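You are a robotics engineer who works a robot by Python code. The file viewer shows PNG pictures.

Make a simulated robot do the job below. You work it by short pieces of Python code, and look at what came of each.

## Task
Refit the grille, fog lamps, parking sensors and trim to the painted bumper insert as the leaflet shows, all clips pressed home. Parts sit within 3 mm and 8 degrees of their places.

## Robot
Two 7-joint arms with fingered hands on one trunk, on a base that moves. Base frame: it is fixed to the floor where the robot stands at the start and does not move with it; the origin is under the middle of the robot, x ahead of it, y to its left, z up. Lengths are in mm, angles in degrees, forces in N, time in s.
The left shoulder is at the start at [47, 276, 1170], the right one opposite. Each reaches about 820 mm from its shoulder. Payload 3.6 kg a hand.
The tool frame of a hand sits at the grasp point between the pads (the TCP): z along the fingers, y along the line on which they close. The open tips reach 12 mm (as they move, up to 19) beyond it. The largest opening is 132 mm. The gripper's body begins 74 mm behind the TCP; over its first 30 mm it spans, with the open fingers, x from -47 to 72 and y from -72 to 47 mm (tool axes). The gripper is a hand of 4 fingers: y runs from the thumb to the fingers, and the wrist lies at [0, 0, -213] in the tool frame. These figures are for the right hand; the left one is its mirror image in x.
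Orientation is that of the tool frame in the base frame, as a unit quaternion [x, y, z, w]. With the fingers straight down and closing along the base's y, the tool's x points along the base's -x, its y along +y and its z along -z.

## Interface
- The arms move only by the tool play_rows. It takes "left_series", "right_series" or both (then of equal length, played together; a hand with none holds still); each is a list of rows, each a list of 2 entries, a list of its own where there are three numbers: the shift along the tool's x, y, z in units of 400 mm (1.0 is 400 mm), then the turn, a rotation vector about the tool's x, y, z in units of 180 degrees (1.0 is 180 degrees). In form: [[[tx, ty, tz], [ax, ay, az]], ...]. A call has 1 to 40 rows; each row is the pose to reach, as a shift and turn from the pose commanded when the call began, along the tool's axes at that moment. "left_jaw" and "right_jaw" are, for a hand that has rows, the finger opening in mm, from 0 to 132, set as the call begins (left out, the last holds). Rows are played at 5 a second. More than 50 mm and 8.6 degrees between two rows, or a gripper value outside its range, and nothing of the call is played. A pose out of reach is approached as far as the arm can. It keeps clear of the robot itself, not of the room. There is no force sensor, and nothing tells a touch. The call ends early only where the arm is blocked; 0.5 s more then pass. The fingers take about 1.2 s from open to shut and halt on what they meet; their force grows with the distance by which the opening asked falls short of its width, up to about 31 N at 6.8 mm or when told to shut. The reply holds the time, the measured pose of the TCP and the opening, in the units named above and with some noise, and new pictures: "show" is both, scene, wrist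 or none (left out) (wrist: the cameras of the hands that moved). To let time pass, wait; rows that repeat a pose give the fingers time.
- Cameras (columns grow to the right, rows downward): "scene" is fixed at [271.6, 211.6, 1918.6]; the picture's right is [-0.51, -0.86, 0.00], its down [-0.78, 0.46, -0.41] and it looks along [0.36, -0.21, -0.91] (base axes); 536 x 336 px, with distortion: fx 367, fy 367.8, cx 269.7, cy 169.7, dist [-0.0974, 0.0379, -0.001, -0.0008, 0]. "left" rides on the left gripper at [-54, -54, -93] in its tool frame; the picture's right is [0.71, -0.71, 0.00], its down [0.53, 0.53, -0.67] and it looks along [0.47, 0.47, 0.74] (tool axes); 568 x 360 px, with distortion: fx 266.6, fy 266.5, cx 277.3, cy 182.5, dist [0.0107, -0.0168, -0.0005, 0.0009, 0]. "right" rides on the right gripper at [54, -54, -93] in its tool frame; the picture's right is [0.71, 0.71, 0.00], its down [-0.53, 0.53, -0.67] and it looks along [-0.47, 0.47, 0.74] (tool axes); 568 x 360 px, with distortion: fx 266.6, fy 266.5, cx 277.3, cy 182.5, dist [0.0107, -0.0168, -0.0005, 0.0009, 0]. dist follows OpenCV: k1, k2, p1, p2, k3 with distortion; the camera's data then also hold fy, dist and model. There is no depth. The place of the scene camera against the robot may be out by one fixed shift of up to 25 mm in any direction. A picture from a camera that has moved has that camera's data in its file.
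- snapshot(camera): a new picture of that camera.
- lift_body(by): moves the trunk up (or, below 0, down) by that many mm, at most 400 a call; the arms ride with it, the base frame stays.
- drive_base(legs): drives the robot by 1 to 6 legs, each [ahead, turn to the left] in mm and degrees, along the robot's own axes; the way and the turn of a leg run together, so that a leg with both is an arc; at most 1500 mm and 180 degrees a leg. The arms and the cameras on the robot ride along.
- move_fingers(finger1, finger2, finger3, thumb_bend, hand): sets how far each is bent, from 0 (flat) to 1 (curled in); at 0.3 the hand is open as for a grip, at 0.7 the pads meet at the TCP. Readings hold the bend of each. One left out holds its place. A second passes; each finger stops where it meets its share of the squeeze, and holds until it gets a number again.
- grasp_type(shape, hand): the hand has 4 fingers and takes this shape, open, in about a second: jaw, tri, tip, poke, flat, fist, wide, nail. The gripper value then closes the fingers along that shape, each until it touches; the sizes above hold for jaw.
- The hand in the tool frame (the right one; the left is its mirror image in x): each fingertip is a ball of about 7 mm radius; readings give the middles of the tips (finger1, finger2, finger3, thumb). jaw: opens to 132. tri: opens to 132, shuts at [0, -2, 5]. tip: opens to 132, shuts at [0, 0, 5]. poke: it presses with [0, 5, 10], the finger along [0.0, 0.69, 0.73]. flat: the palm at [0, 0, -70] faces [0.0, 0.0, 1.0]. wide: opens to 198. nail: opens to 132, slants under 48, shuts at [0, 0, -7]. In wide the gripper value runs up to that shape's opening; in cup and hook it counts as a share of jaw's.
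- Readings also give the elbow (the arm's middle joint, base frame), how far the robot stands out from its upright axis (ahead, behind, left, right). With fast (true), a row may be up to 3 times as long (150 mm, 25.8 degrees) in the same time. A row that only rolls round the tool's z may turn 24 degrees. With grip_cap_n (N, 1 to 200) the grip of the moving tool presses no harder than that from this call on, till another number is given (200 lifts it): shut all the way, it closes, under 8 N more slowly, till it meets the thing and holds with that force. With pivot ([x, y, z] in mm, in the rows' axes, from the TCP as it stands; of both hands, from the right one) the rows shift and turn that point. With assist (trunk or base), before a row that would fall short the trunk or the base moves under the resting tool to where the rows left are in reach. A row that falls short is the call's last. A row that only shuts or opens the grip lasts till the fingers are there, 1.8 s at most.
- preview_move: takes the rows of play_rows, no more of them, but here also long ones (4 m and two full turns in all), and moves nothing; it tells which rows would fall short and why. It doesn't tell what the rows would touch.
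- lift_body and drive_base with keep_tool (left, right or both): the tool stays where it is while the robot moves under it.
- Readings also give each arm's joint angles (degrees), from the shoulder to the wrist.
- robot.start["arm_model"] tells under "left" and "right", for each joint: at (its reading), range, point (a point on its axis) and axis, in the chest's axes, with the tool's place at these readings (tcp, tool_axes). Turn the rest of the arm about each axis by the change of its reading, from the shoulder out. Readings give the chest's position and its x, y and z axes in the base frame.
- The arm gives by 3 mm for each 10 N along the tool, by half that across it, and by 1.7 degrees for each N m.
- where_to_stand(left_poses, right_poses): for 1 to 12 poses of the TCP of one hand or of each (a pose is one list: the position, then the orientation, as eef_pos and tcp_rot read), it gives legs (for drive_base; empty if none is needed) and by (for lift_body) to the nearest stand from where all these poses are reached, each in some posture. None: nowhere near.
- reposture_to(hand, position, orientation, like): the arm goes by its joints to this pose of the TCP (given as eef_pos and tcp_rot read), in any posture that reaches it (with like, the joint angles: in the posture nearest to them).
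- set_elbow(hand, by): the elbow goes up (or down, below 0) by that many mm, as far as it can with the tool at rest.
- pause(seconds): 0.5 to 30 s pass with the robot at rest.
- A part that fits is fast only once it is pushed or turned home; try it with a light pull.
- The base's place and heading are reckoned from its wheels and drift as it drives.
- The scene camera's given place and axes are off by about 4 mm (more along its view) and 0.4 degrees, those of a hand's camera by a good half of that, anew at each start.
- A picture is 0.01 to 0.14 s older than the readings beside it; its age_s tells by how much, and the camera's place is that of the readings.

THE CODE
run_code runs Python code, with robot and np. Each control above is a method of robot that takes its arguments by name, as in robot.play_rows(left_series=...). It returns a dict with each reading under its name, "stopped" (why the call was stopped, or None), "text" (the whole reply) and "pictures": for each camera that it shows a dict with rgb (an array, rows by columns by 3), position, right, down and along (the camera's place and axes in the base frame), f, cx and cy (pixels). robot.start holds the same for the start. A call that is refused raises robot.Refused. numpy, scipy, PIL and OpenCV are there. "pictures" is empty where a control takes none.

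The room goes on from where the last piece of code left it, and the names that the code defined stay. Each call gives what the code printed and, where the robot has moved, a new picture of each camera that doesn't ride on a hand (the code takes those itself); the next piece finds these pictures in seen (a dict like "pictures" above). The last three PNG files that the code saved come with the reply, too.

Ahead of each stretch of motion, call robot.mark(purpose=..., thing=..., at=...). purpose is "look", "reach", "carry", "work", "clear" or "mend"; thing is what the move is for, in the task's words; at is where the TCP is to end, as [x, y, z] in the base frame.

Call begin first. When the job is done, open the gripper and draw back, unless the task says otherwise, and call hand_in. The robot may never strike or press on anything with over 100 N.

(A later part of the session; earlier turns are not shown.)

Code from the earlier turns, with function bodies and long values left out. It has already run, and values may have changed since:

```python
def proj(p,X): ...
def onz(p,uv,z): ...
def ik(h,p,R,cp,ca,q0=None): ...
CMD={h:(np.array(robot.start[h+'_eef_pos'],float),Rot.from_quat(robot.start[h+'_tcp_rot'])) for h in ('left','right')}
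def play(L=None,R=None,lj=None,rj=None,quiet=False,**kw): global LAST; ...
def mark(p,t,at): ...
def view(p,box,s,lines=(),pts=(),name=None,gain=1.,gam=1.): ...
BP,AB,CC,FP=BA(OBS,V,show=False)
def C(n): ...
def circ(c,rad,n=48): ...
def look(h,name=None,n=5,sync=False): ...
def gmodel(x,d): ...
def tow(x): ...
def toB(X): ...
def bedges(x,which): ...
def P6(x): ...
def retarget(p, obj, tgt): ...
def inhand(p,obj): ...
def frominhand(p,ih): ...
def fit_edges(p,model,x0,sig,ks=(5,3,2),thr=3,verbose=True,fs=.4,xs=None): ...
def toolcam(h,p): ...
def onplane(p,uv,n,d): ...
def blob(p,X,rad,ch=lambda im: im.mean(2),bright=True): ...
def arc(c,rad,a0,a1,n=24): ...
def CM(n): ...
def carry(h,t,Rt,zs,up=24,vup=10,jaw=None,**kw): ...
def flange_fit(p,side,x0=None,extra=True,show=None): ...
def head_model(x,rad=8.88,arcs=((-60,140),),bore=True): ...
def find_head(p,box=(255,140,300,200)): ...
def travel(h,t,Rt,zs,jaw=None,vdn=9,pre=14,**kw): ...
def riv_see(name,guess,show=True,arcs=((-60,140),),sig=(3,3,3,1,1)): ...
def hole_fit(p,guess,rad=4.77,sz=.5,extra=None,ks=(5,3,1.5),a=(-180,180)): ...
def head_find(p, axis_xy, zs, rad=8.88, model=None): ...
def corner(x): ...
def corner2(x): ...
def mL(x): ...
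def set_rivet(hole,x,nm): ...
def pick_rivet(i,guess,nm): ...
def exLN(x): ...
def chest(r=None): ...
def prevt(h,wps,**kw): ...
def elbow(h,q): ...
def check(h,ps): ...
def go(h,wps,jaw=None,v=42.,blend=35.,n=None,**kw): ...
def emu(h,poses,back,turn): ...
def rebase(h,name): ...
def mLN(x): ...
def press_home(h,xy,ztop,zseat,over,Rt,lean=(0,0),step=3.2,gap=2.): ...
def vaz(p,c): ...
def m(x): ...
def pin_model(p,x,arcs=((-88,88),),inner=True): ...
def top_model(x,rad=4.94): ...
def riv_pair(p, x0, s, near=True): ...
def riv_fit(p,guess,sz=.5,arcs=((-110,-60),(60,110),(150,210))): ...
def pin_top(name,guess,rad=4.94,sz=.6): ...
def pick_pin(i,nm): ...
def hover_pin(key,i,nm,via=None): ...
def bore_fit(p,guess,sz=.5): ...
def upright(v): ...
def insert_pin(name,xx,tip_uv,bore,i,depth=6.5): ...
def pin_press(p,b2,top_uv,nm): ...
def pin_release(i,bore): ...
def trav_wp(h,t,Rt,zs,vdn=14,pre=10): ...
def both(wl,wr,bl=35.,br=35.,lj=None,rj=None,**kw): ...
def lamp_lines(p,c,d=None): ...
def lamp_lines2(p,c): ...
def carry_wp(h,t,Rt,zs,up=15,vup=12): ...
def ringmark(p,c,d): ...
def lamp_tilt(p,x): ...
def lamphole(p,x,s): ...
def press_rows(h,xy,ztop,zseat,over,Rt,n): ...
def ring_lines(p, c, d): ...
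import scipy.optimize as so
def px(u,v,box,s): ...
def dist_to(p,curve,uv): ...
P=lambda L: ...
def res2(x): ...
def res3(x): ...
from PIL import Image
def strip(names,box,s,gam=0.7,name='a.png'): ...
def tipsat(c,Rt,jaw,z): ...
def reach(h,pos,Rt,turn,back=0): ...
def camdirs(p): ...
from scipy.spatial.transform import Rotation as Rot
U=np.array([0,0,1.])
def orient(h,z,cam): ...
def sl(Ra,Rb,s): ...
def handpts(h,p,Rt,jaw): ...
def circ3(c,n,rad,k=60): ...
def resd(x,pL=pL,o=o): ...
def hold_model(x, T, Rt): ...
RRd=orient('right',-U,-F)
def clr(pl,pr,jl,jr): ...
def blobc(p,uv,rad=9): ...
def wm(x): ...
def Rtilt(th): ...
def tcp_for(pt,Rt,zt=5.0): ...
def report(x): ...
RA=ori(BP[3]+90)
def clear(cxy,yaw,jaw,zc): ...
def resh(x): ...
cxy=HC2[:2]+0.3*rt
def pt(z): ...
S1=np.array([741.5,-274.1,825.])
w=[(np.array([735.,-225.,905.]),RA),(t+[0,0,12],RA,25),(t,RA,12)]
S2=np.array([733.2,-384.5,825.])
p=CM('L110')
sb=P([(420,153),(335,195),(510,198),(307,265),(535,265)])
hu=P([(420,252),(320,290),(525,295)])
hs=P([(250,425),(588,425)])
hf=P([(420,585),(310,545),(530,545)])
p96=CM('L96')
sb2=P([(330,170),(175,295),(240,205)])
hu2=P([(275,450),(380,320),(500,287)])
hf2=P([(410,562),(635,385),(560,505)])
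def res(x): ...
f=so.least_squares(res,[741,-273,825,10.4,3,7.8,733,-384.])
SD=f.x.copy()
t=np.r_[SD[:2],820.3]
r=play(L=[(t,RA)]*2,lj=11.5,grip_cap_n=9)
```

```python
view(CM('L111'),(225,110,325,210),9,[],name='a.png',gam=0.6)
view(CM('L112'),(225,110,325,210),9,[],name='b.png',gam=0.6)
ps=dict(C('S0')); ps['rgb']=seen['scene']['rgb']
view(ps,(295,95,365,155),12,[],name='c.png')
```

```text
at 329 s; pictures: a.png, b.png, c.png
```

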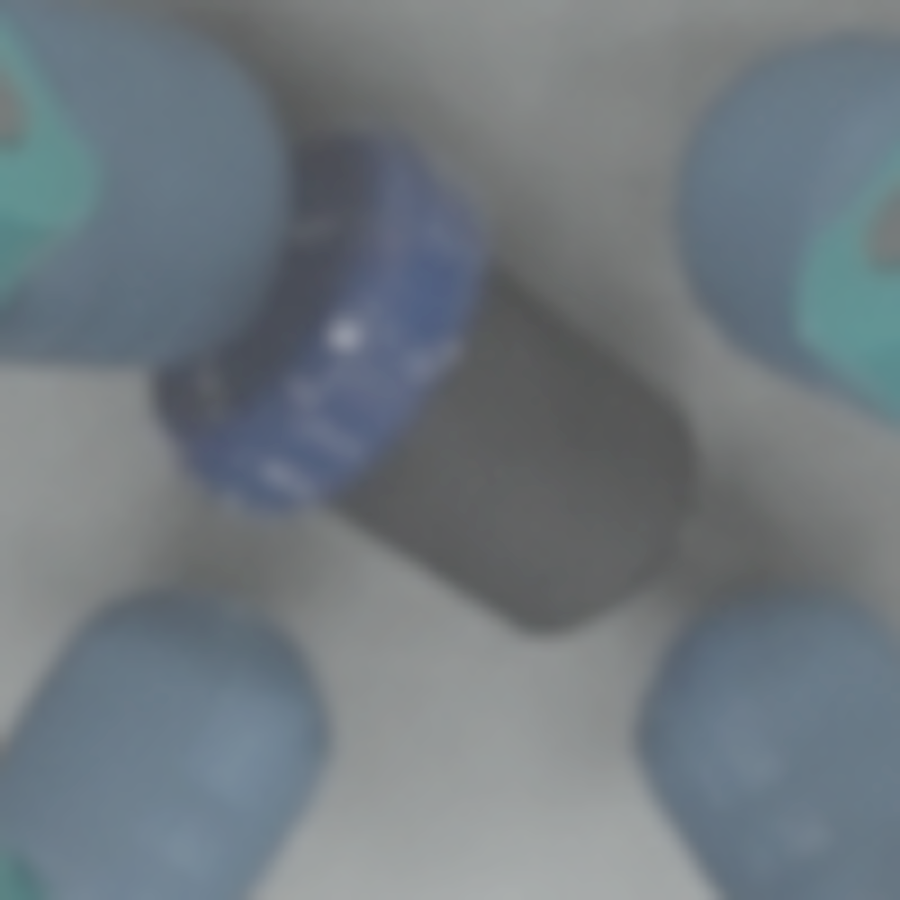

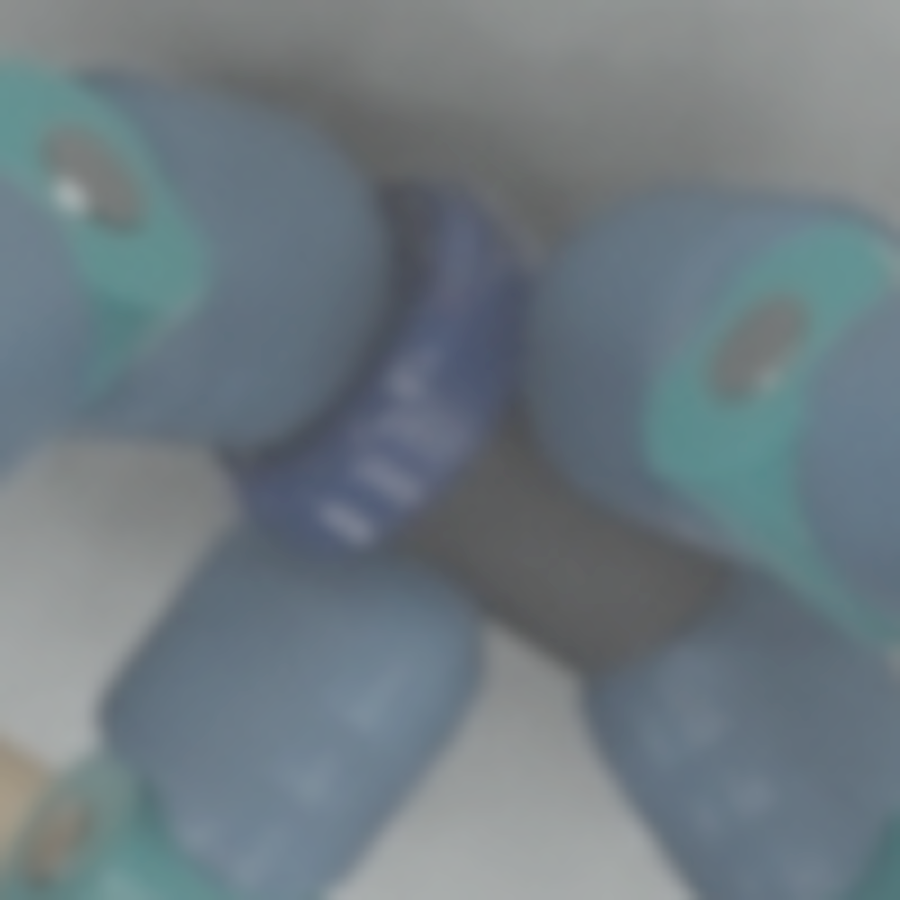

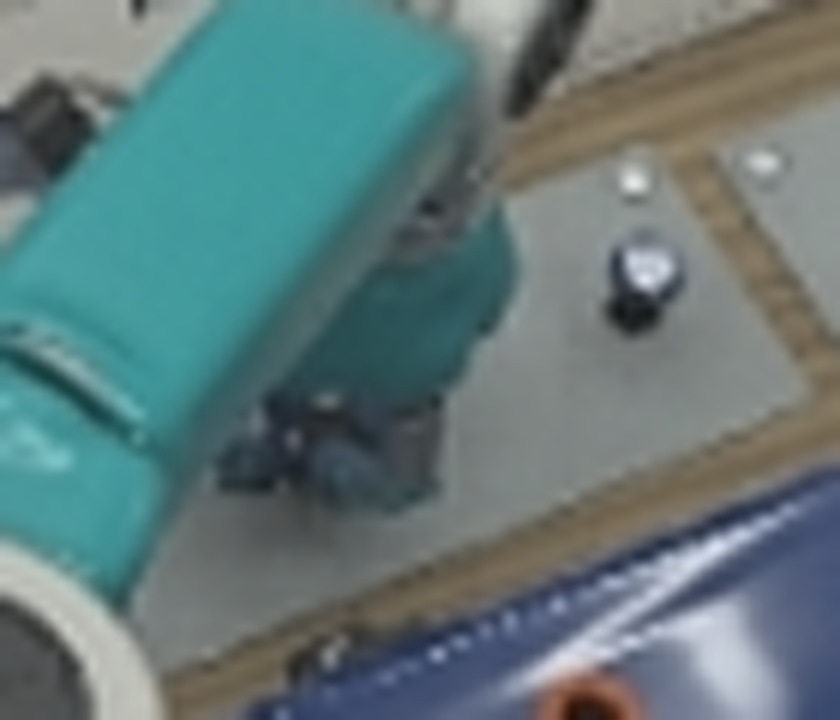

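```python
import cv2
def hull_d(p,circs,uv):
    q=np.vstack([proj(p,c) for c in circs]).astype(np.float32)
    hq=cv2.convexHull(q*16).reshape(-1,1,2)
    return np.array([cv2.pointPolygonTest(hq,(float(u*16),float(v*16)),True)/16 for u,v in uv])
def sens_model(x,T,Rt):
    # x: top centre in tool frame, axis (top->stem) by azimuth and tilt from tool z
    az,ti=np.radians(x[3:5]); n=Rt.apply([np.sin(ti)*np.cos(az),np.sin(ti)*np.sin(az),np.cos(ti)])
    return T+Rt.apply(x[:3]),n
def sens_parts(c,n):
    return [circ3(c,n,9.0,48),circ3(c+1.5*n,n,10.4,48),circ3(c+4.4*n,n,10.4,48)],[circ3(c+4.4*n,n,7.8,48),circ3(c+23.5*n,n,7.8,48)]
box=(225,110,325,210);s=9
T=CMD['left'][0]
pA=CM('L111');pB=CM('L112')
hA=P([(152,390),(185,470),(265,520),(320,510),(485,240),(440,170),(385,130),(320,135)])
sA=P([(345,520),(450,585),(540,640),(620,605),(680,530),(698,460),(680,405),(580,335),(505,280)])
uA=P([(490,280),(455,365),(380,465)])
def resA(x):
    c,n=sens_model(x,T,RA);hd_,st=sens_parts(c,n)
    return np.r_[hull_d(pA,hd_,hA),hull_d(pA,st,sA),hull_d(pA,hd_,uA)]
f=so.least_squares(resA,[-14,0,4,0,70.],diff_step=1e-3,x_scale=[1,1,1,5,5]);print(f.x,np.round(f.fun,1))
c,n=sens_model(f.x,T,RA);print('lowest',min(q[:,2].min() for q in sum(sens_parts(c,n),[])),'head low',sens_parts(c,n)[0][2][:,2].min())
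view(pA,box,9,[proj(pA,q) for q in sum(sens_parts(c,n),[])],name='a.png',gam=0.6)
XA=f.x.copy()
hB=P([(222,462),(250,520),(340,560),(530,265),(480,195),(430,175)]);uB=P([(505,420),(450,485),(395,545)]);sB=P([(500,625),(570,672)])
def resB(x):
    c,n=sens_model(x,T,RA);hd_,st=sens_parts(c,n)
    return np.r_[hull_d(pB,hd_,hB),hull_d(pB,st,sB),hull_d(pB,hd_,uB),(x[1]+1)/1.0]
f=so.least_squares(resB,XA+[5,0,0,0,0],diff_step=1e-3,x_scale=[1,1,1,5,5]);print(f.x,np.round(f.fun,1))
c,n=sens_model(f.x,T,RA);print('lowest',min(q[:,2].min() for q in sum(sens_parts(c,n),[])),'head low',sens_parts(c,n)[0][2][:,2].min())
view(pB,box,9,[proj(pB,q) for q in sum(sens_parts(c,n),[])],name='b.png',gam=0.6)
XB=f.x.copy()
```

```text
[-16.5  -1.5   5.9   0.   80.3] [-0.7  1.2  0.6 -0.1  0.   0.9 -0.4 -1.5  0.4  0.2 -0.6 -0.1 -0.2 -0.   0.4  0.8  0.8 -1.  -0.4 -0.2]
lowest 802.7289071972536 head low 803.3973293268713
[-12.1  -1.    7.1   0.5  80.7] [ 0.3  0.8  0.1  0.9 -0.  -0.7 -0.1 -0.6 -0.4  0.4 -0.7 -0. ]
lowest 801.7392603385367 head low 802.2518786474982
at 329 s; pictures: a.png, b.png
```

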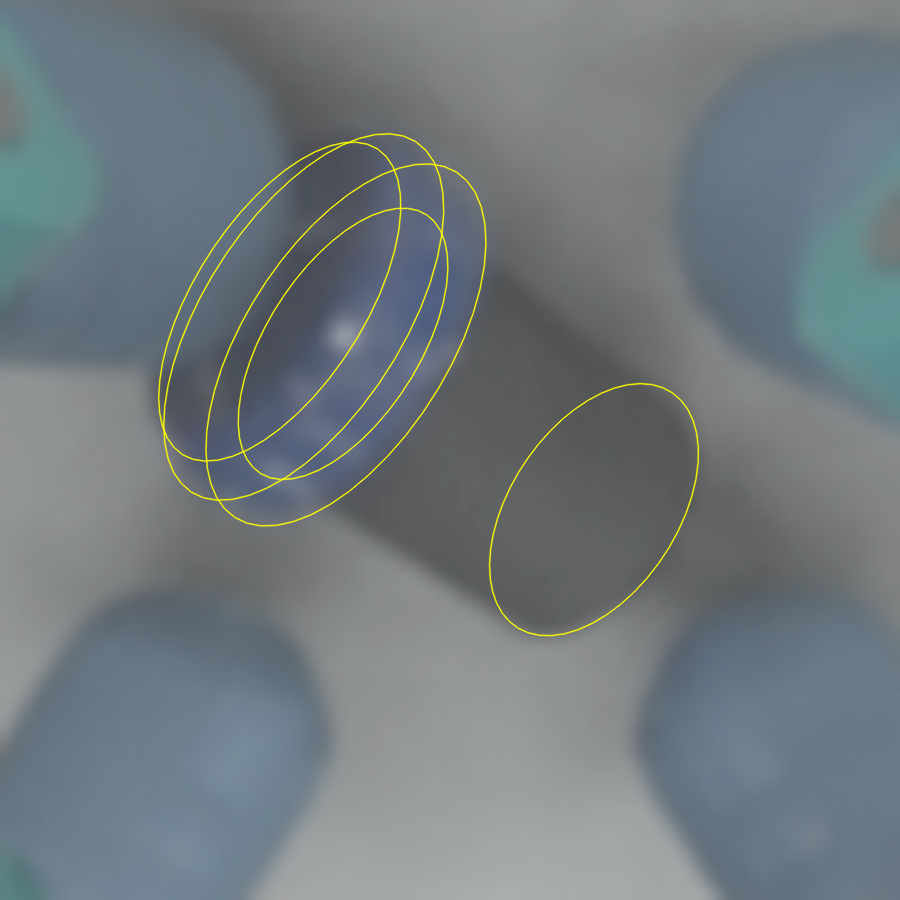

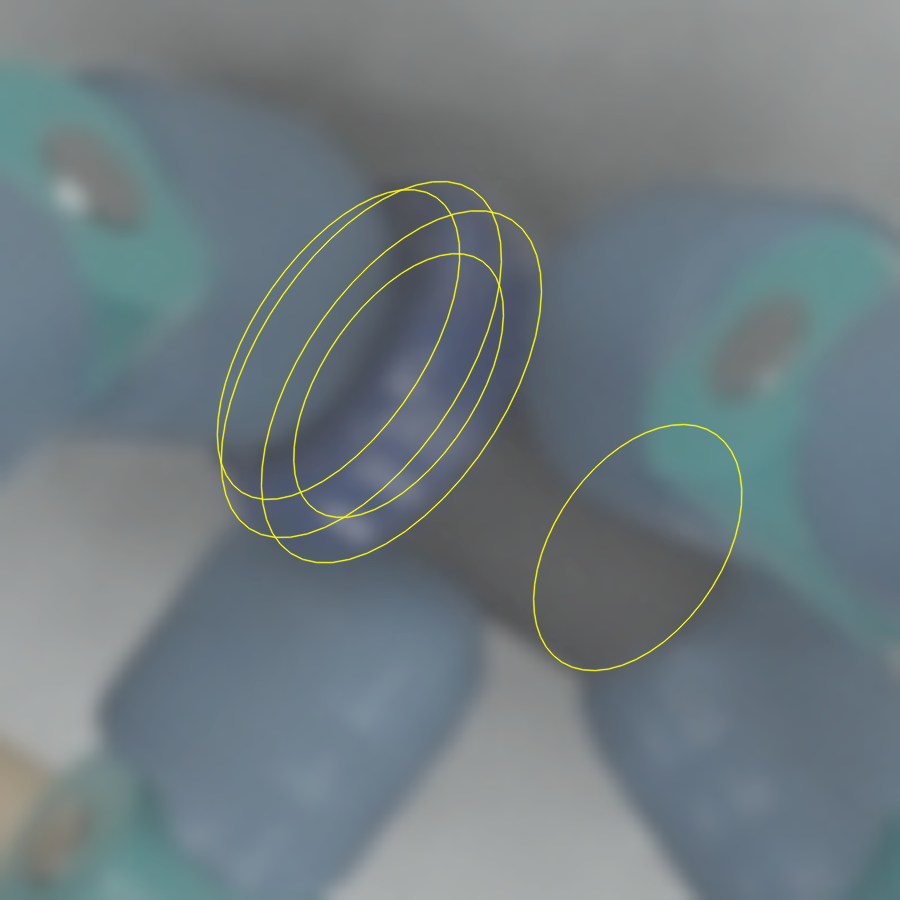

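```python
p=CM('L108')
for z,pts in ((800,[(690,107),(755,50),(797,103),(742,150)]),(845,[(722,150),(745,140),(775,198),(757,205)]),(830,[(722,150),(745,140),(775,198),(757,205)])):
    print(z,onz(p,np.array(pts)/2.,z).round(0).tolist())
Image.fromarray(np.asarray(Image.open('a.png').convert('RGB'))).save('a.png')
view(CM('L71'),(70,40,210,190),6,[],name='a.png',gam=0.6)
view(CM('L105'),(310,10,420,130),8,[],name='b.png',gam=0.6)
ps=dict(C('S0')); ps['rgb']=seen['scene']['rgb']
A_=np.array([np.cos(np.radians(BP[3])),np.sin(np.radians(BP[3])),0]);B_=np.cross(U,A_)
HL=np.r_[cxy,859.8]
view(ps,(165,160,275,250),9,[proj(ps,np.array([HL+s_*A_ for s_ in (0,48)]))],name='c.png')
```

```text
800 [[701.0, 116.0, 800.0], [727.0, 113.0, 800.0], [726.0, 87.0, 800.0], [703.0, 89.0, 800.0]]
845 [[702.0, 116.0, 845.0], [708.0, 113.0, 845.0], [703.0, 91.0, 845.0], [698.0, 93.0, 845.0]]
830 [[701.0, 109.0, 830.0], [708.0, 106.0, 830.0], [702.0, 82.0, 830.0], [696.0, 84.0, 830.0]]
at 329 s; pictures: a.png, b.png, c.png
```

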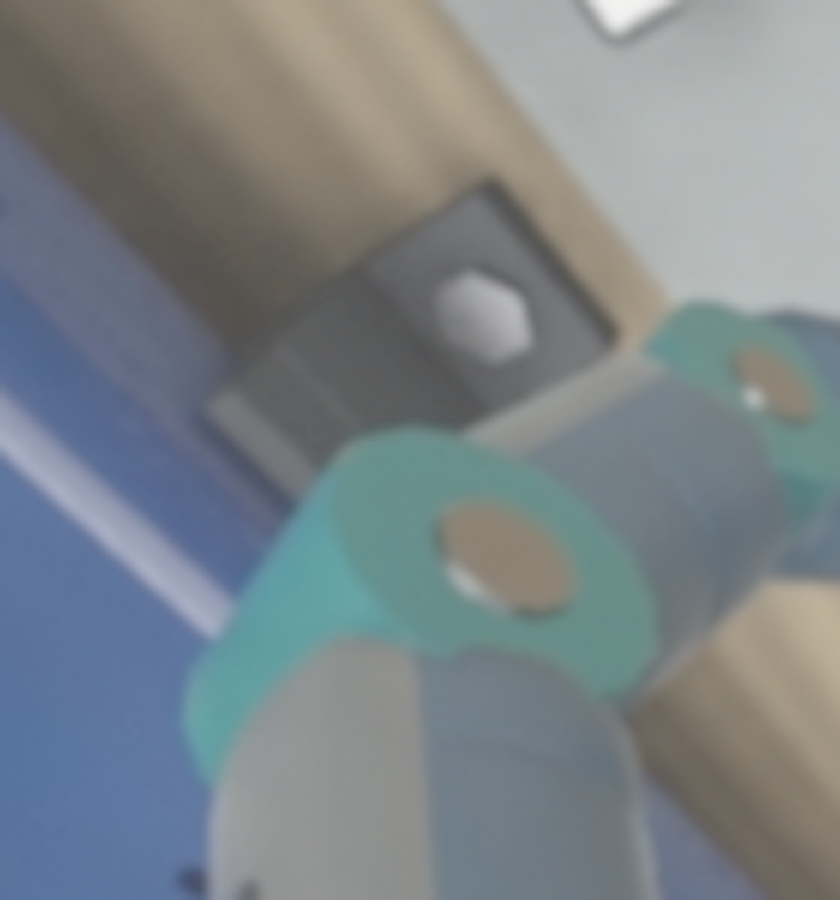

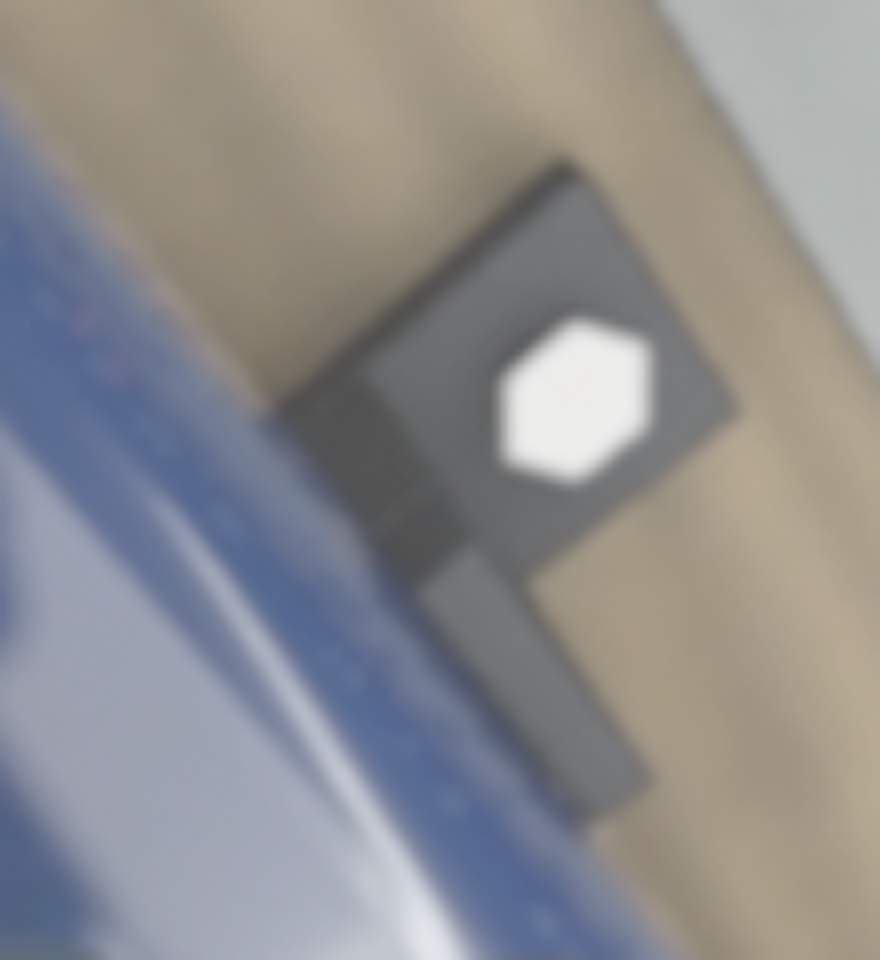

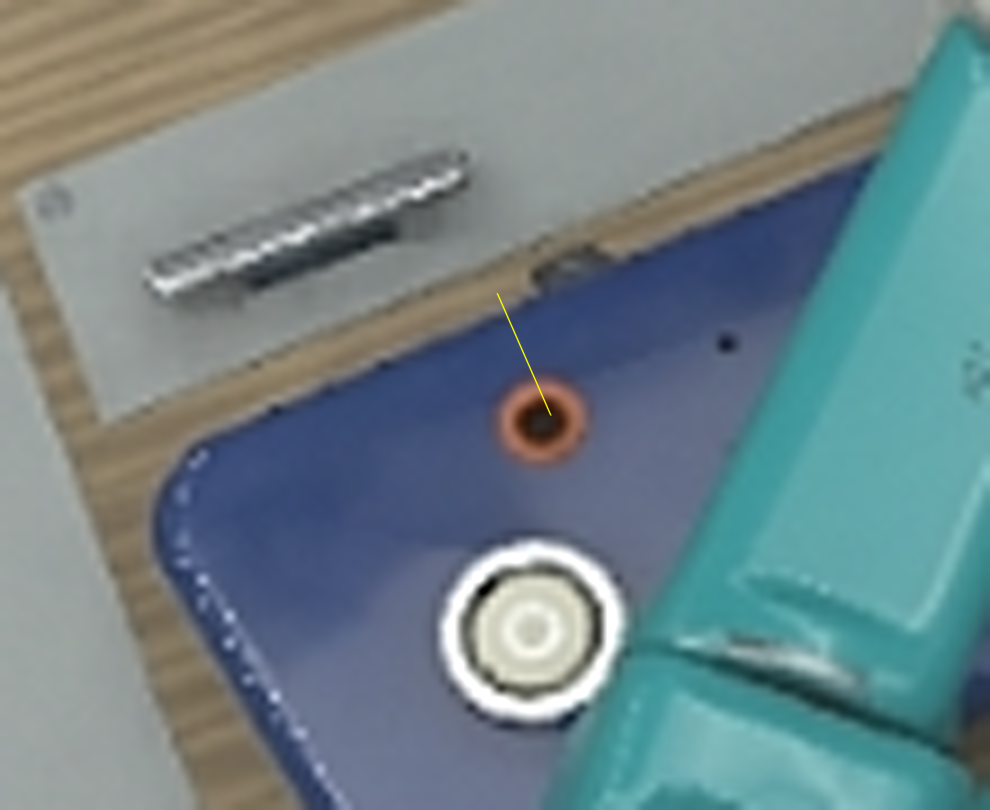

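```python
def Rlean(D,th,sx):
    # hand leans toward D by th; tool sx*x points toward D when upright
    D=np.array(D,float);x=sx*D;z=-U;R_=Rot.from_matrix(np.c_[x,np.cross(z,x),z])
    return Rot.from_rotvec(np.cross(U,D)*np.radians(th))*R_
cp,ca=chest()
for az in (-6,2,12):
    D=np.array([np.cos(np.radians(az)),np.sin(np.radians(az)),0])
    for sx,q7 in ((1,165),(-1,5)):
        q=np.array([68,87,-88,135,-103,66,q7],float)
        out=[]
        for th in (0,25,47):
            Rt=Rlean(D,th,sx);pos=tcp_for(HL+[0,0,16],Rt)
            q,e=ik('left',pos,Rt,cp,ca,q0=q);out.append((np.round(q).tolist(),round(e,1)))
        print(az,sx,out)
```

```text
-6 1 [([20.0, 62.0, -12.0, 136.0, -104.0, 113.0, 170.0], np.float64(0.3)), ([29.0, 65.0, -21.0, 116.0, -82.0, 113.0, 164.0], np.float64(0.0)), ([40.0, 66.0, -40.0, 97.0, -64.0, 113.0, 155.0], np.float64(0.0))]
-6 -1 [([71.0, 92.0, -80.0, 138.0, -93.0, 72.0, -4.0], np.float64(0.0)), ([72.0, 86.0, -83.0, 117.0, -66.0, 80.0, -25.0], np.float64(0.0)), ([73.0, 76.0, -89.0, 98.0, -49.0, 92.0, -38.0], np.float64(0.0))]
2 1 [([125.0, 85.0, -145.0, 132.0, -80.0, 49.0, 170.0], np.float64(21.6)), ([119.0, 77.0, -145.0, 117.0, -47.0, 55.0, 144.0], np.float64(0.0)), ([108.0, 67.0, -145.0, 98.0, -22.0, 73.0, 122.0], np.float64(0.0))]
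2 -1 [([72.0, 92.0, -80.0, 138.0, -93.0, 72.0, 4.0], np.float64(0.0)), ([72.0, 88.0, -83.0, 118.0, -65.0, 77.0, -20.0], np.float64(0.0)), ([71.0, 79.0, -88.0, 99.0, -46.0, 89.0, -35.0], np.float64(0.0))]
12 1 [([124.0, 86.0, -145.0, 129.0, -74.0, 49.0, 170.0], np.float64(37.1)), ([119.0, 81.0, -145.0, 118.0, -47.0, 53.0, 152.0], np.float64(0.0)), ([108.0, 72.0, -145.0, 100.0, -20.0, 70.0, 127.0], np.float64(0.0))]
12 -1 [([71.0, 92.0, -80.0, 138.0, -93.0, 72.0, 14.0], np.float64(0.0)), ([70.0, 91.0, -83.0, 119.0, -63.0, 73.0, -13.0], np.float64(0.0)), ([68.0, 83.0, -87.0, 101.0, -43.0, 84.0, -30.0], np.float64(0.0))]
at 329 s; pictures: none, as the robot has not moved
```

```python
T=CMD['left'][0].copy()
dv=-RA.apply([1,0,0]);print(dv)
t=T+55*dv
mark('mend','parking sensor',t)
r=play(L=[(T+s_*dv+[0,0,0.5],RA) for s_ in (2,6,13,23,35,46,53)]+[(t,RA)])
print(r['left_fingertips'])
look('left','L113')
strip(['L112','L113'],(232,115,328,220),6,gam=0.6)
```

```text
[ 0.1  1.  -0. ]
left t 331.3 at [ 745.8 -217.   822. ] err [-0.7  1.   1.7] rot [0.  0.2 0.1] w 19.0 q [ 86.  20. -84.  54. -88.  77.  74.]
[[-17.0, 0.0, 6.4], [0.2, 10.0, 2.9], [17.4, 0.1, 4.9], [0.4, -11.5, 2.5]]
look left L113 cmd [ 746.5 -218.   820.3] cam-cmd [ 0.7 -1.2  2.5] [-0.09, 0.08, 0.08] eef-cmd [-0.7  1.   1.7] [0.01, 0.16, 0.09]
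at 331 s; pictures: scene, a.png
```

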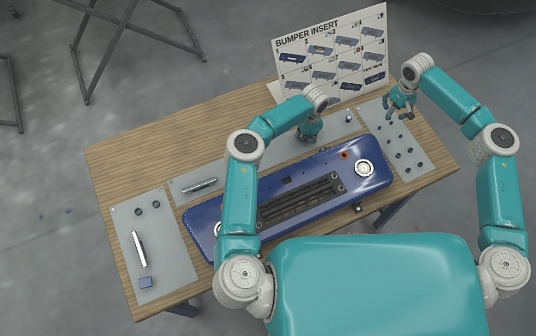

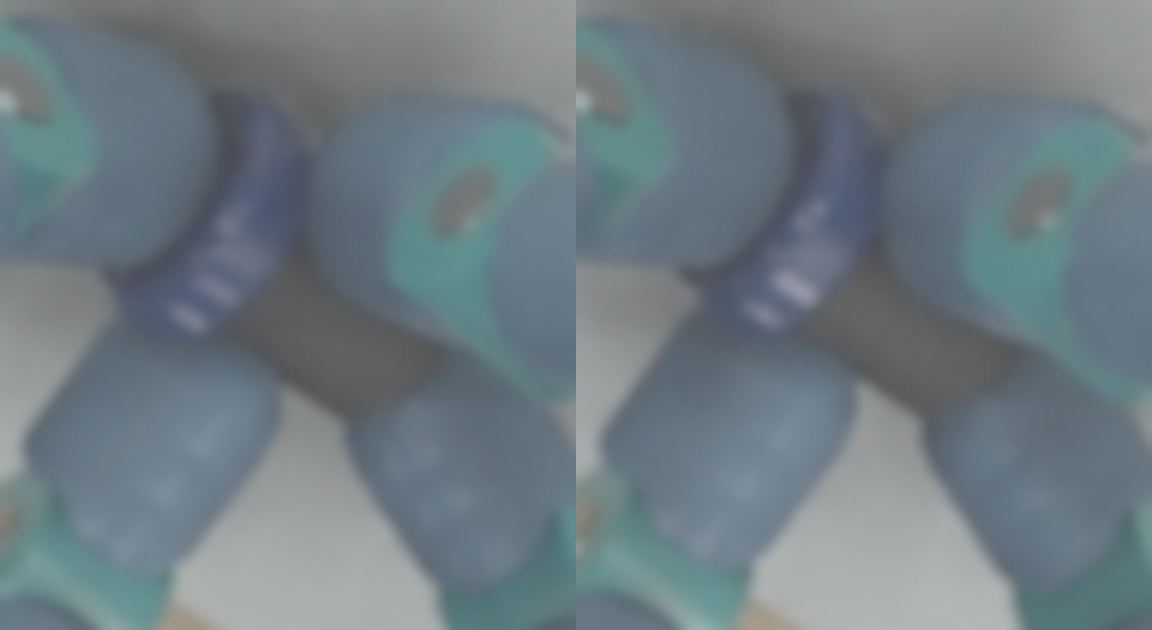

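```python
T=CMD['left'][0].copy()
rollz=lambda R_,a:R_*Rot.from_rotvec([0,0,np.radians(a)])
r=play(L=[(T,RA),(T,RA),(T+[0,0,5],RA),(T+[0,0,16],rollz(RA,4)),(T+[0,0,28],rollz(RA,12)),(T+[0,0,34],rollz(RA,20))],lj=44)
T2=T+[0,0,34]
r=play(L=[(T2,rollz(RA,a)) for a in np.linspace(20,180,8)[1:]])
r=robot.grasp_type(shape='tip',hand='left');LAST=r
RB=rollz(RA,180)
look('left','L114')
p=CM('L114')
c,n=sens_model(XB,T,RA)
view(p,(215,70,345,190),7,[proj(p,q) for q in sum(sens_parts(c,n),[])],name='a.png',gam=0.6)
print(r['left_joint angles'])
```

```text
left t 334.5 at [ 746.7 -217.8  854. ] err [ 0.2  0.2 -0.3] rot [-0.1 -0.1 -0.1] w 43.2 q [ 88.  22. -83.  57. -87.  80.  55.]
left t 336.4 at [ 744.4 -218.7  853.9] err [-2.1 -0.7 -0.4] rot [ 0.3 -0.  -0.1] w 43.2 q [  88.   22.  -81.   57.  -88.   81. -105.]
look left L114 cmd [ 746.5 -218.   854.3] cam-cmd [-0.3  1.   0.6] [0.23, -0.03, 0.18] eef-cmd [-2.1 -0.6 -0.3] [0.25, 0.07, 0.25]
[87.5, 22.1, -81.1, 56.6, -88.1, 81.2, -104.4]
at 337 s; pictures: scene, a.png
```

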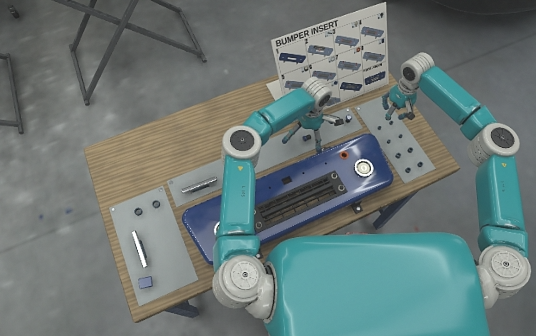

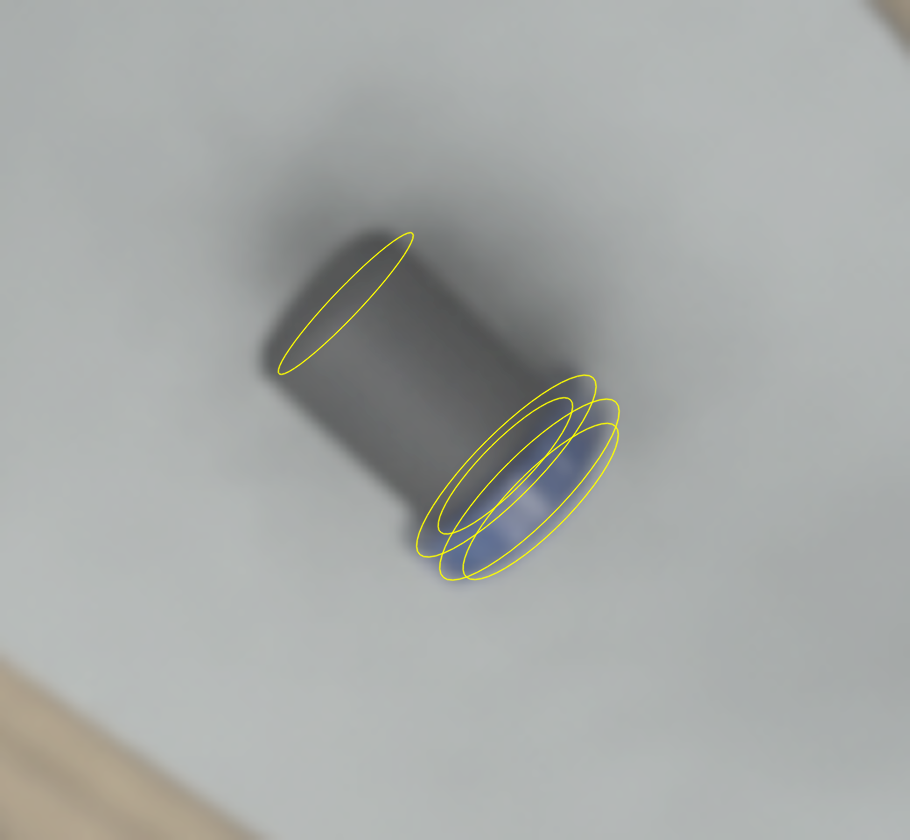

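```python
box=(215,70,345,190);s=7
T=CMD['left'][0].copy()
hC=P([(403,540),(425,572),(462,587),(540,555),(600,490),(619,430),(600,385),(565,360)])
sC=P([(261,360),(290,300),(335,250),(378,230),(405,240),(460,297),(510,345),(300,407),(350,452),(400,492)])
def resC(x):
    c,n=sens_model(x,T,RB);hd_,st=sens_parts(c,n)
    return np.r_[hull_d(p,hd_,hC),hull_d(p,st,sC),(hd_[2][:,2].min()-801.3)/0.3,(st[1][:,2].min()-801.3)/0.3]
f=so.least_squares(resC,[11,1,42,180,82.],diff_step=1e-3,x_scale=[1,1,1,5,5]);print(f.x,np.round(f.fun,1))
c,n=sens_model(f.x,T,RB)
Pn=c+10.2*n;Ds=np.r_[n[:2],0]/np.linalg.norm(n[:2]);print(Pn,Ds)
Rk=Rlean(Ds,-8.5,-1)
print(np.degrees((RB.inv()*Rk).as_rotvec()))
t=tcp_for(Pn+[0,0,0.6],Rk)+0.3*Rk.apply([0,1,0])
mark('mend','parking sensor',t)
w=[(t+[0,0,30],sl(RB,Rk,0.4),3),(t+[0,0,14],Rk,7),(t,Rk,4)]
r=go('left',w,jaw=34,blend=[2,3],grip_cap_n=20)
print(r['left_fingertips'])
look('left','L115')
p=CM('L115')
view(p,(222,105,332,215),8,[proj(p,q) for q in sum(sens_parts(c,n),[])],name='a.png',gam=0.6)
```

```text
[ 11.6   1.8  42.5 180.9  84.3] [-0.4 -0.9 -1.9 -2.5 -2.6 -1.9 -0.7 -1.  -1.  -2.1 -2.3 -0.8  0.3  0.4  0.1 -0.4 -0.1  0.6 -0.8  1.6]
[ 748.3 -216.8  810.8] [-0.1 -1.   0. ]
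[ 0.1 -8.5  0.9]
left t 339.8 at [ 746.6 -215.4  815.9] err [-2.   0.7 -0.5] rot [ 0.3 -0.1  0.1] w 33.3 q [  81.   27.  -80.   64.  -91.   70. -104.]
[[-92.8, -0.2, -7.3], [-0.4, 19.1, 4.2], [94.8, 0.4, -8.6], [0.0, -23.5, 4.5]]
look left L115 cmd [ 748.6 -216.1  816.4] cam-cmd [-0.   0.1  1.3] [0.1, -0.11, 0.15] eef-cmd [-2.   0.7 -0.5] [0.29, -0.09, 0.1]
at 340 s; pictures: scene, a.png
```

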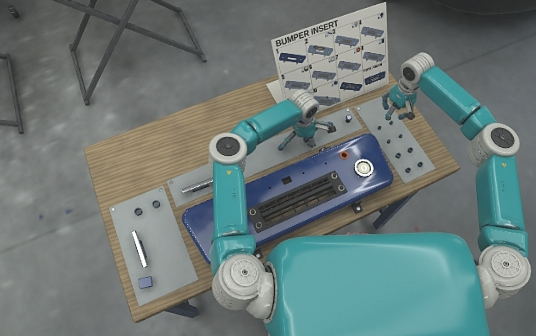

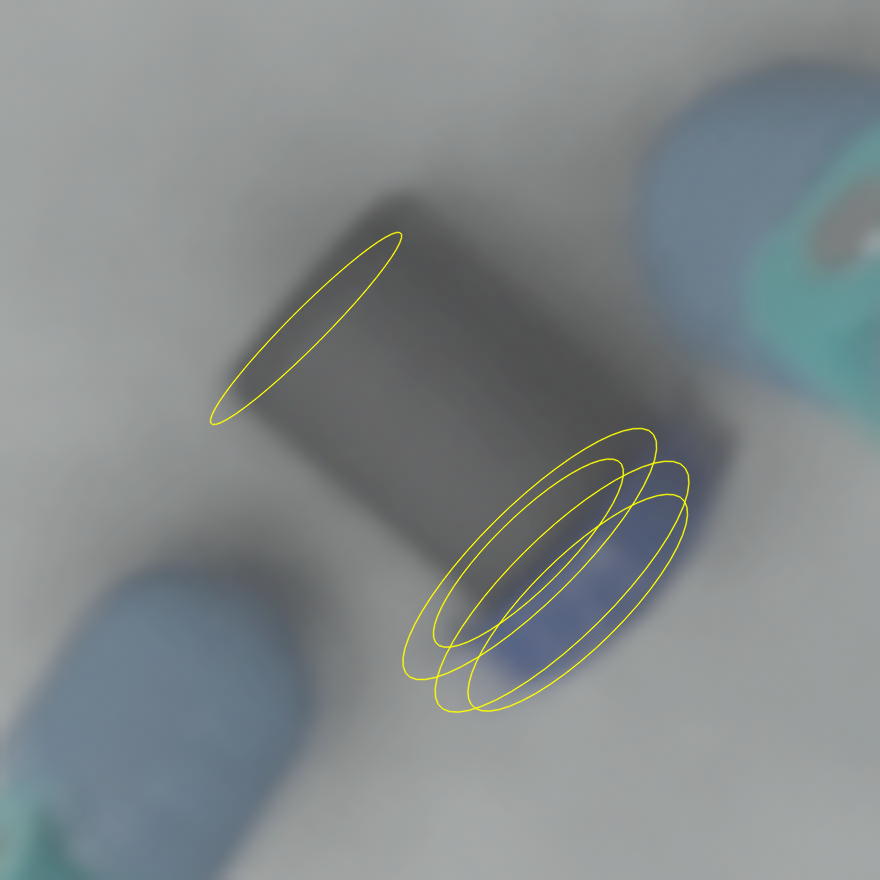

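```python
look('left','L116');p=CM('L116')
box=(222,105,332,215);s=8
T=CMD['left'][0].copy()
strip(['L115','L116'],(222,105,332,215),5,gam=0.6,name='b.png')
hC=P([(470,645),(520,692),(570,675),(650,605),(715,510),(738,440),(700,390)])
sC=P([(220,382),(260,325),(330,245),(400,190),(470,235),(560,305),(640,365),(290,445),(360,505),(430,565)])
def resC(x):
    c,n=sens_model(x,T,Rk);hd_,st=sens_parts(c,n)
    return np.r_[hull_d(CM('L115'),hd_,hC),hull_d(CM('L115'),st,sC),(hd_[2][:,2].min()-801.3)/0.5,(st[1][:,2].min()-801.3)/0.5]
f=so.least_squares(resC,[10,-3,3,180,74.],diff_step=1e-3,x_scale=[1,1,1,5,5]);print(f.x,np.round(f.fun,1))
c,n=sens_model(f.x,T,Rk)
print('axis point at 10.2 in tool',Rk.inv().apply(c+10.2*n-T))
view(p,box,8,[proj(p,q) for q in sum(sens_parts(c,n),[])]+[proj(p,circ3(T+Rk.apply([0,sy*24,5.]),p['along'],7.3)) for sy in (1,-1)],name='a.png',gam=0.6)
```

```text
look left L116 cmd [ 748.6 -216.1  816.4] cam-cmd [-0.   0.1  1.3] [0.1, -0.11, 0.15] eef-cmd [-2.   0.7 -0.5] [0.29, -0.09, 0.1]
[  9.1  -4.9   3.3 176.3  77.9] [ 0.5 -2.7 -2.  -1.1 -0.4 -1.1  0.4 -2.4 -1.7 -1.4 -0.5 -0.  -1.2 -2.4 -0.6 -0.6 -0.6 -0.3  2.5]
axis point at 10.2 in tool [-0.9 -4.2  5.4]
at 340 s; pictures: b.png, a.png
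```

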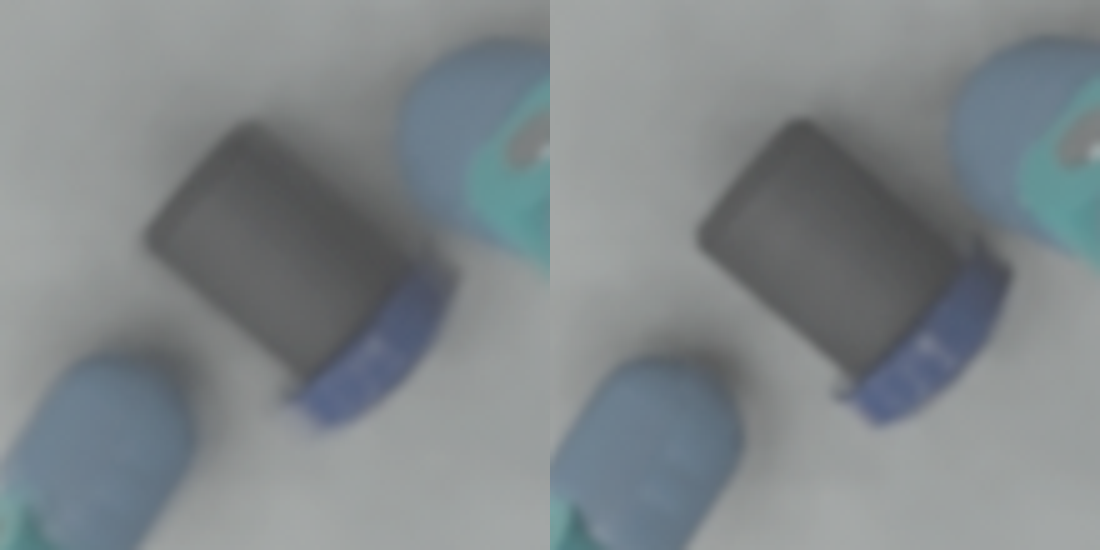

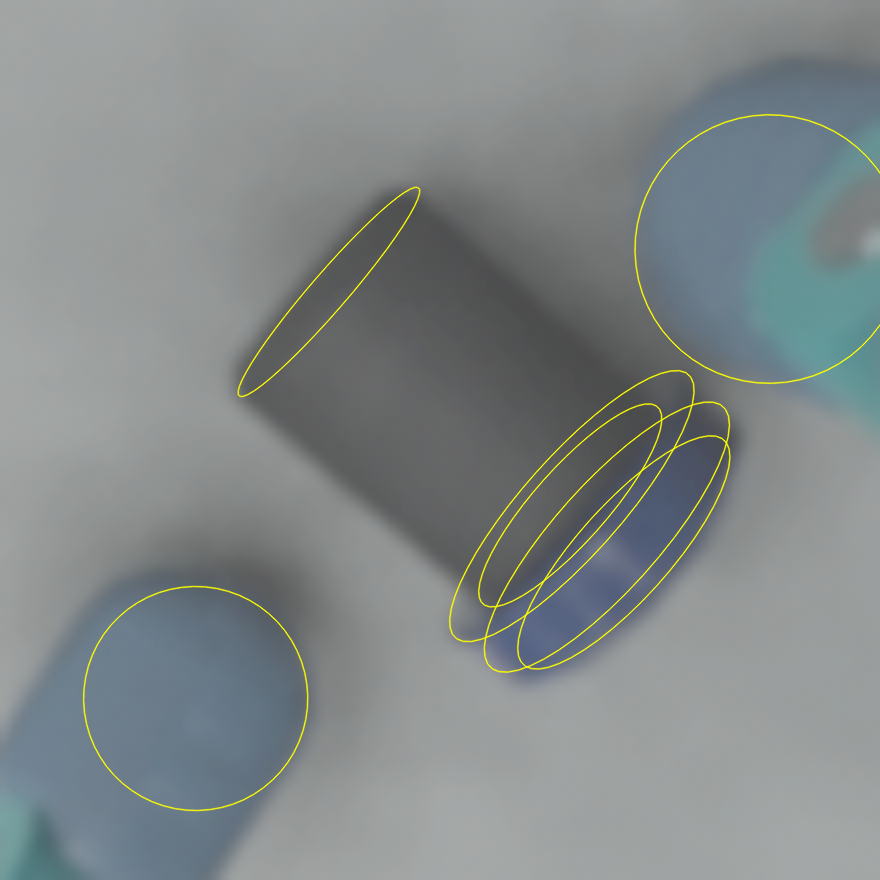

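```python
Rk2=Rot.from_rotvec(U*np.radians(2.5))*Rk
t=T+Rk.apply([0,-3.4,0]);t[2]=T[2]
r=play(L=[(t,Rk2)])
r=play(L=[(t,Rk2)]*2,lj=11.5,grip_cap_n=5)
print(r['left_fingertips'])
look('left','L117')
strip(['L116','L117'],(222,105,332,215),5,gam=0.6,name='b.png')
```

```text
left t 340.7 at [ 744.6 -216.7  815.7] err [-0.7 -1.  -0.7] rot [-0.1  0.  -0.1] w 35.5 q [  81.   27.  -80.   65.  -91.   70. -101.]
left t 342.2 at [ 744.7 -216.6  816.1] err [-0.6 -0.9 -0.3] rot [ 0.2 -0.  -0.2] w 18.1 q [  81.   27.  -80.   65.  -91.   70. -101.]
[[-83.3, -0.4, 1.4], [0.2, 11.8, 2.3], [89.9, -0.1, -4.2], [0.2, -14.3, 3.8]]
look left L117 cmd [ 745.3 -215.7  816.4] cam-cmd [1.9 0.5 3. ] [0.28, 0.08, -0.27] eef-cmd [-0.6 -0.9 -0.3] [0.22, -0.0, -0.21]
at 342 s; pictures: scene, b.png
```

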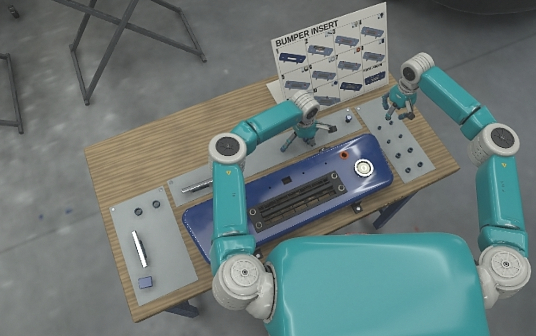

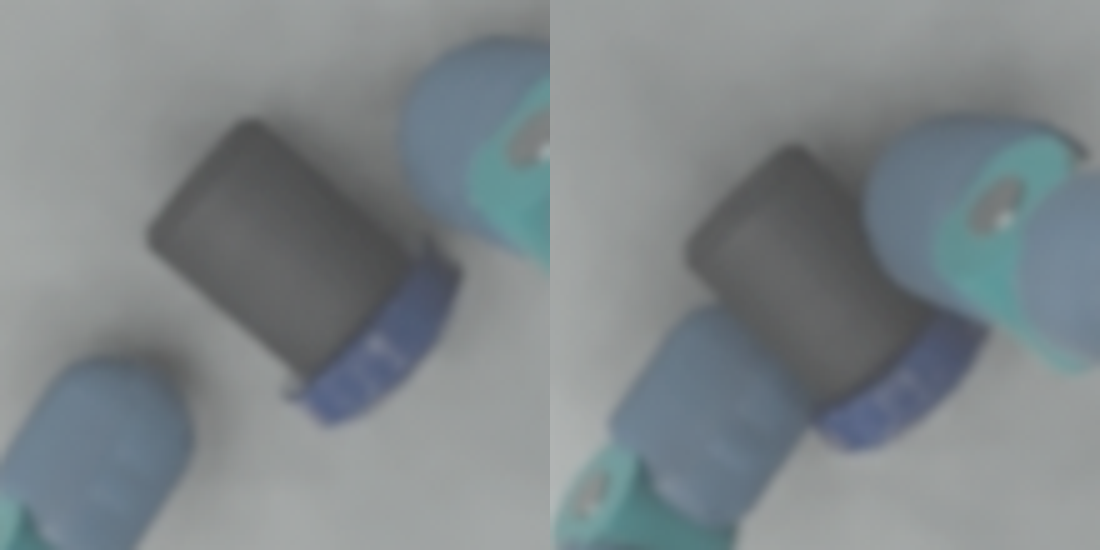

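```python
T=CMD['left'][0].copy()
r=play(L=[(T+[0,0,2.5],Rk2),(T+[0,0,7],Rk2)])
print(r['left_fingertips'],r['left_bend'])
look('left','L118')
r=robot.move_fingers(hand='left',finger1=0.,finger3=0.);LAST=r
print(r['left_fingertips'],r['left_bend'],r['left_width'])
look('left','L119')
strip(['L117','L118','L119'],(232,115,328,215),4,gam=0.6,name='b.png')
```

```text
left t 343.1 at [ 743.7 -215.4  823. ] err [-1.6  0.3 -0.4] rot [ 0.1  0.1 -0.2] w 18.1 q [  82.   28.  -80.   66.  -91.   71. -101.]
[[-83.3, -0.4, 1.4], [0.2, 11.8, 2.3], [79.8, -0.1, 0.9], [0.2, -14.3, 3.8]] [0.18, 0.68, 0.23, 0.64]
look left L118 cmd [ 745.3 -215.7  823.4] cam-cmd [-0.1  0.8  0.9] [-0.01, 0.07, -0.27] eef-cmd [-1.6  0.3 -0.4] [0.14, 0.08, -0.22]
[[-81.3, -0.2, 2.3], [0.2, 11.8, 2.3], [87.0, -0.5, -3.4], [0.2, -14.3, 3.8]] [0.19, 0.68, 0.14, 0.64] 67.8
look left L119 cmd [ 745.3 -215.7  823.4] cam-cmd [0.2 1.  0.7] [-0.03, 0.07, -0.26] eef-cmd [-1.4  0.5 -0.5] [-0.02, 0.09, -0.22]
at 344 s; pictures: scene, b.png
```

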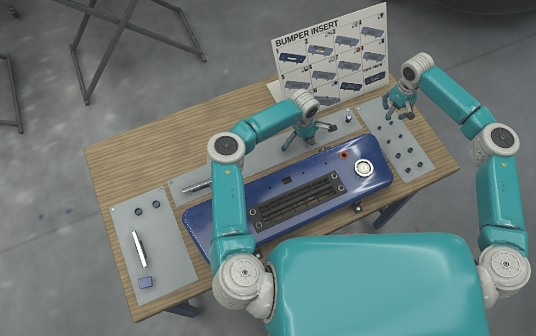

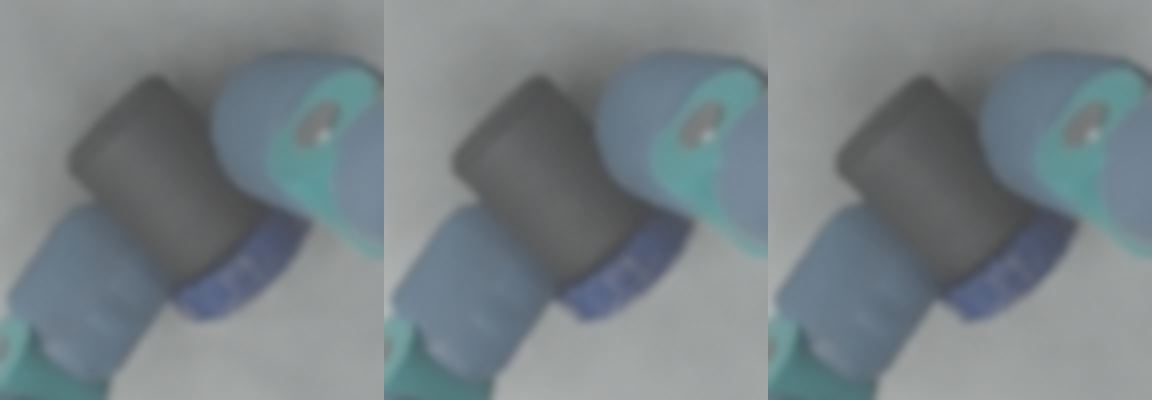

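```python
p=CM('L119');T=CMD['left'][0].copy()
box=(232,115,328,215);s=9
def sens_parts(c,n,L=20.):   # c: centre of the head's underside
    return [circ3(c-5.6*n,n,7.0,48),circ3(c-4.2*n,n,10.0,48),circ3(c,n,10.4,48)],[circ3(c,n,7.9,48),circ3(c+(L-1)*n,n,7.9,48),circ3(c+L*n,n,7.0,48)]
view(p,box,9,[],name='a.png',gam=0.6)
```

```text
at 344 s; pictures: a.png
```

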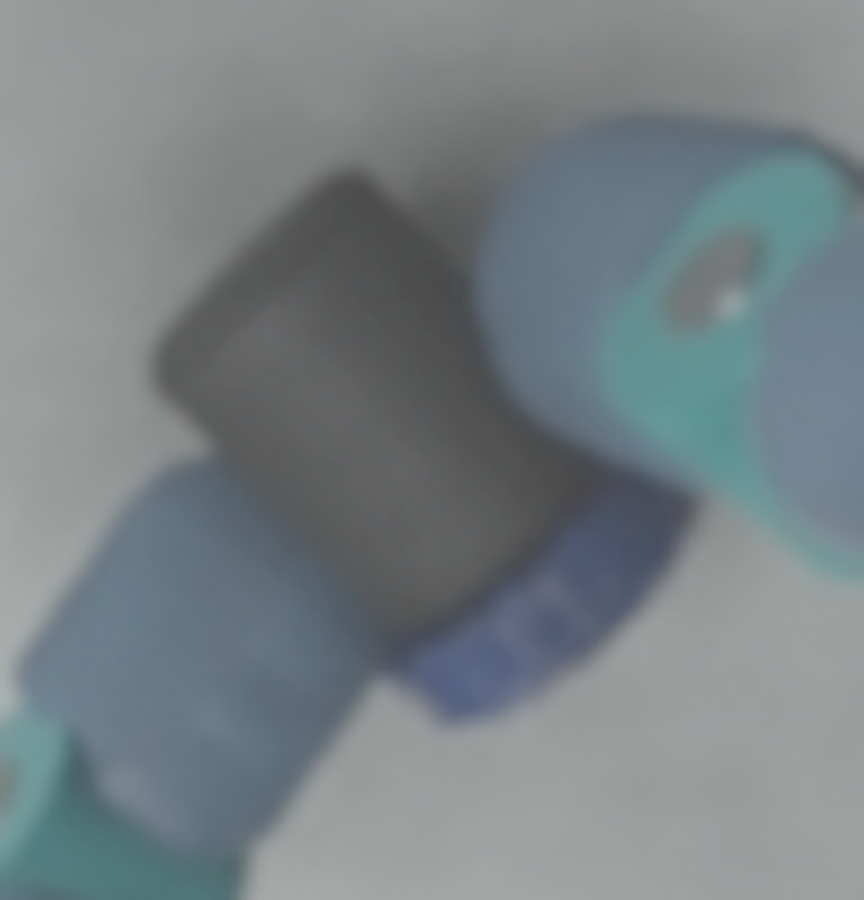

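```python
hC=P([(385,680),(440,725),(500,715),(600,645),(670,560),(700,505)])
sC=P([(150,368),(185,315),(260,235),(340,165),(400,200),(460,262),(200,435),(260,510),(350,612)])
uC=P([(420,640),(500,585),(570,515)])
def resC(x):
    c,n=sens_model(x,T,Rk2);hd_,st=sens_parts(c,n,x[5])
    nt=Rk2.inv().apply(n);s0=-x[0]/nt[0];a0=x[:3]+s0*nt
    return np.r_[hull_d(p,hd_,hC),hull_d(p,st,sC),dist_to(p,circ3(c,n,10.4,200),uC)*0.7,(a0[1]+1.2)/0.4,(x[5]-20)/1.]
f=so.least_squares(resC,[6,-1,2,185,74.,20],diff_step=1e-3,x_scale=[1,1,1,5,5,1]);print(f.x,np.round(f.fun,1))
XS=f.x.copy();c,n=sens_model(XS,T,Rk2);nt=Rk2.inv().apply(n)
print('axis at x=0',XS[:3]-XS[0]/nt[0]*nt,'end',XS[:3]+XS[5]*nt)
view(p,box,9,[proj(p,q) for q in sum(sens_parts(c,n,XS[5]),[])],name='a.png',gam=0.6)
```

```text
[  4.9  -1.5   1.2 177.   66.   20.2] [ 1.4  0.8 -0.5 -0.9 -0.1 -0.4  0.2  0.4 -0.2 -0.4 -0.1 -0.4 -0.1 -0.9 -1.3 -0.7 -0.1 -0.3 -0.2  0.2]
axis at x=0 [ 0.  -1.3  3.4] end [-13.5  -0.6   9.4]
at 344 s; pictures: a.png
```

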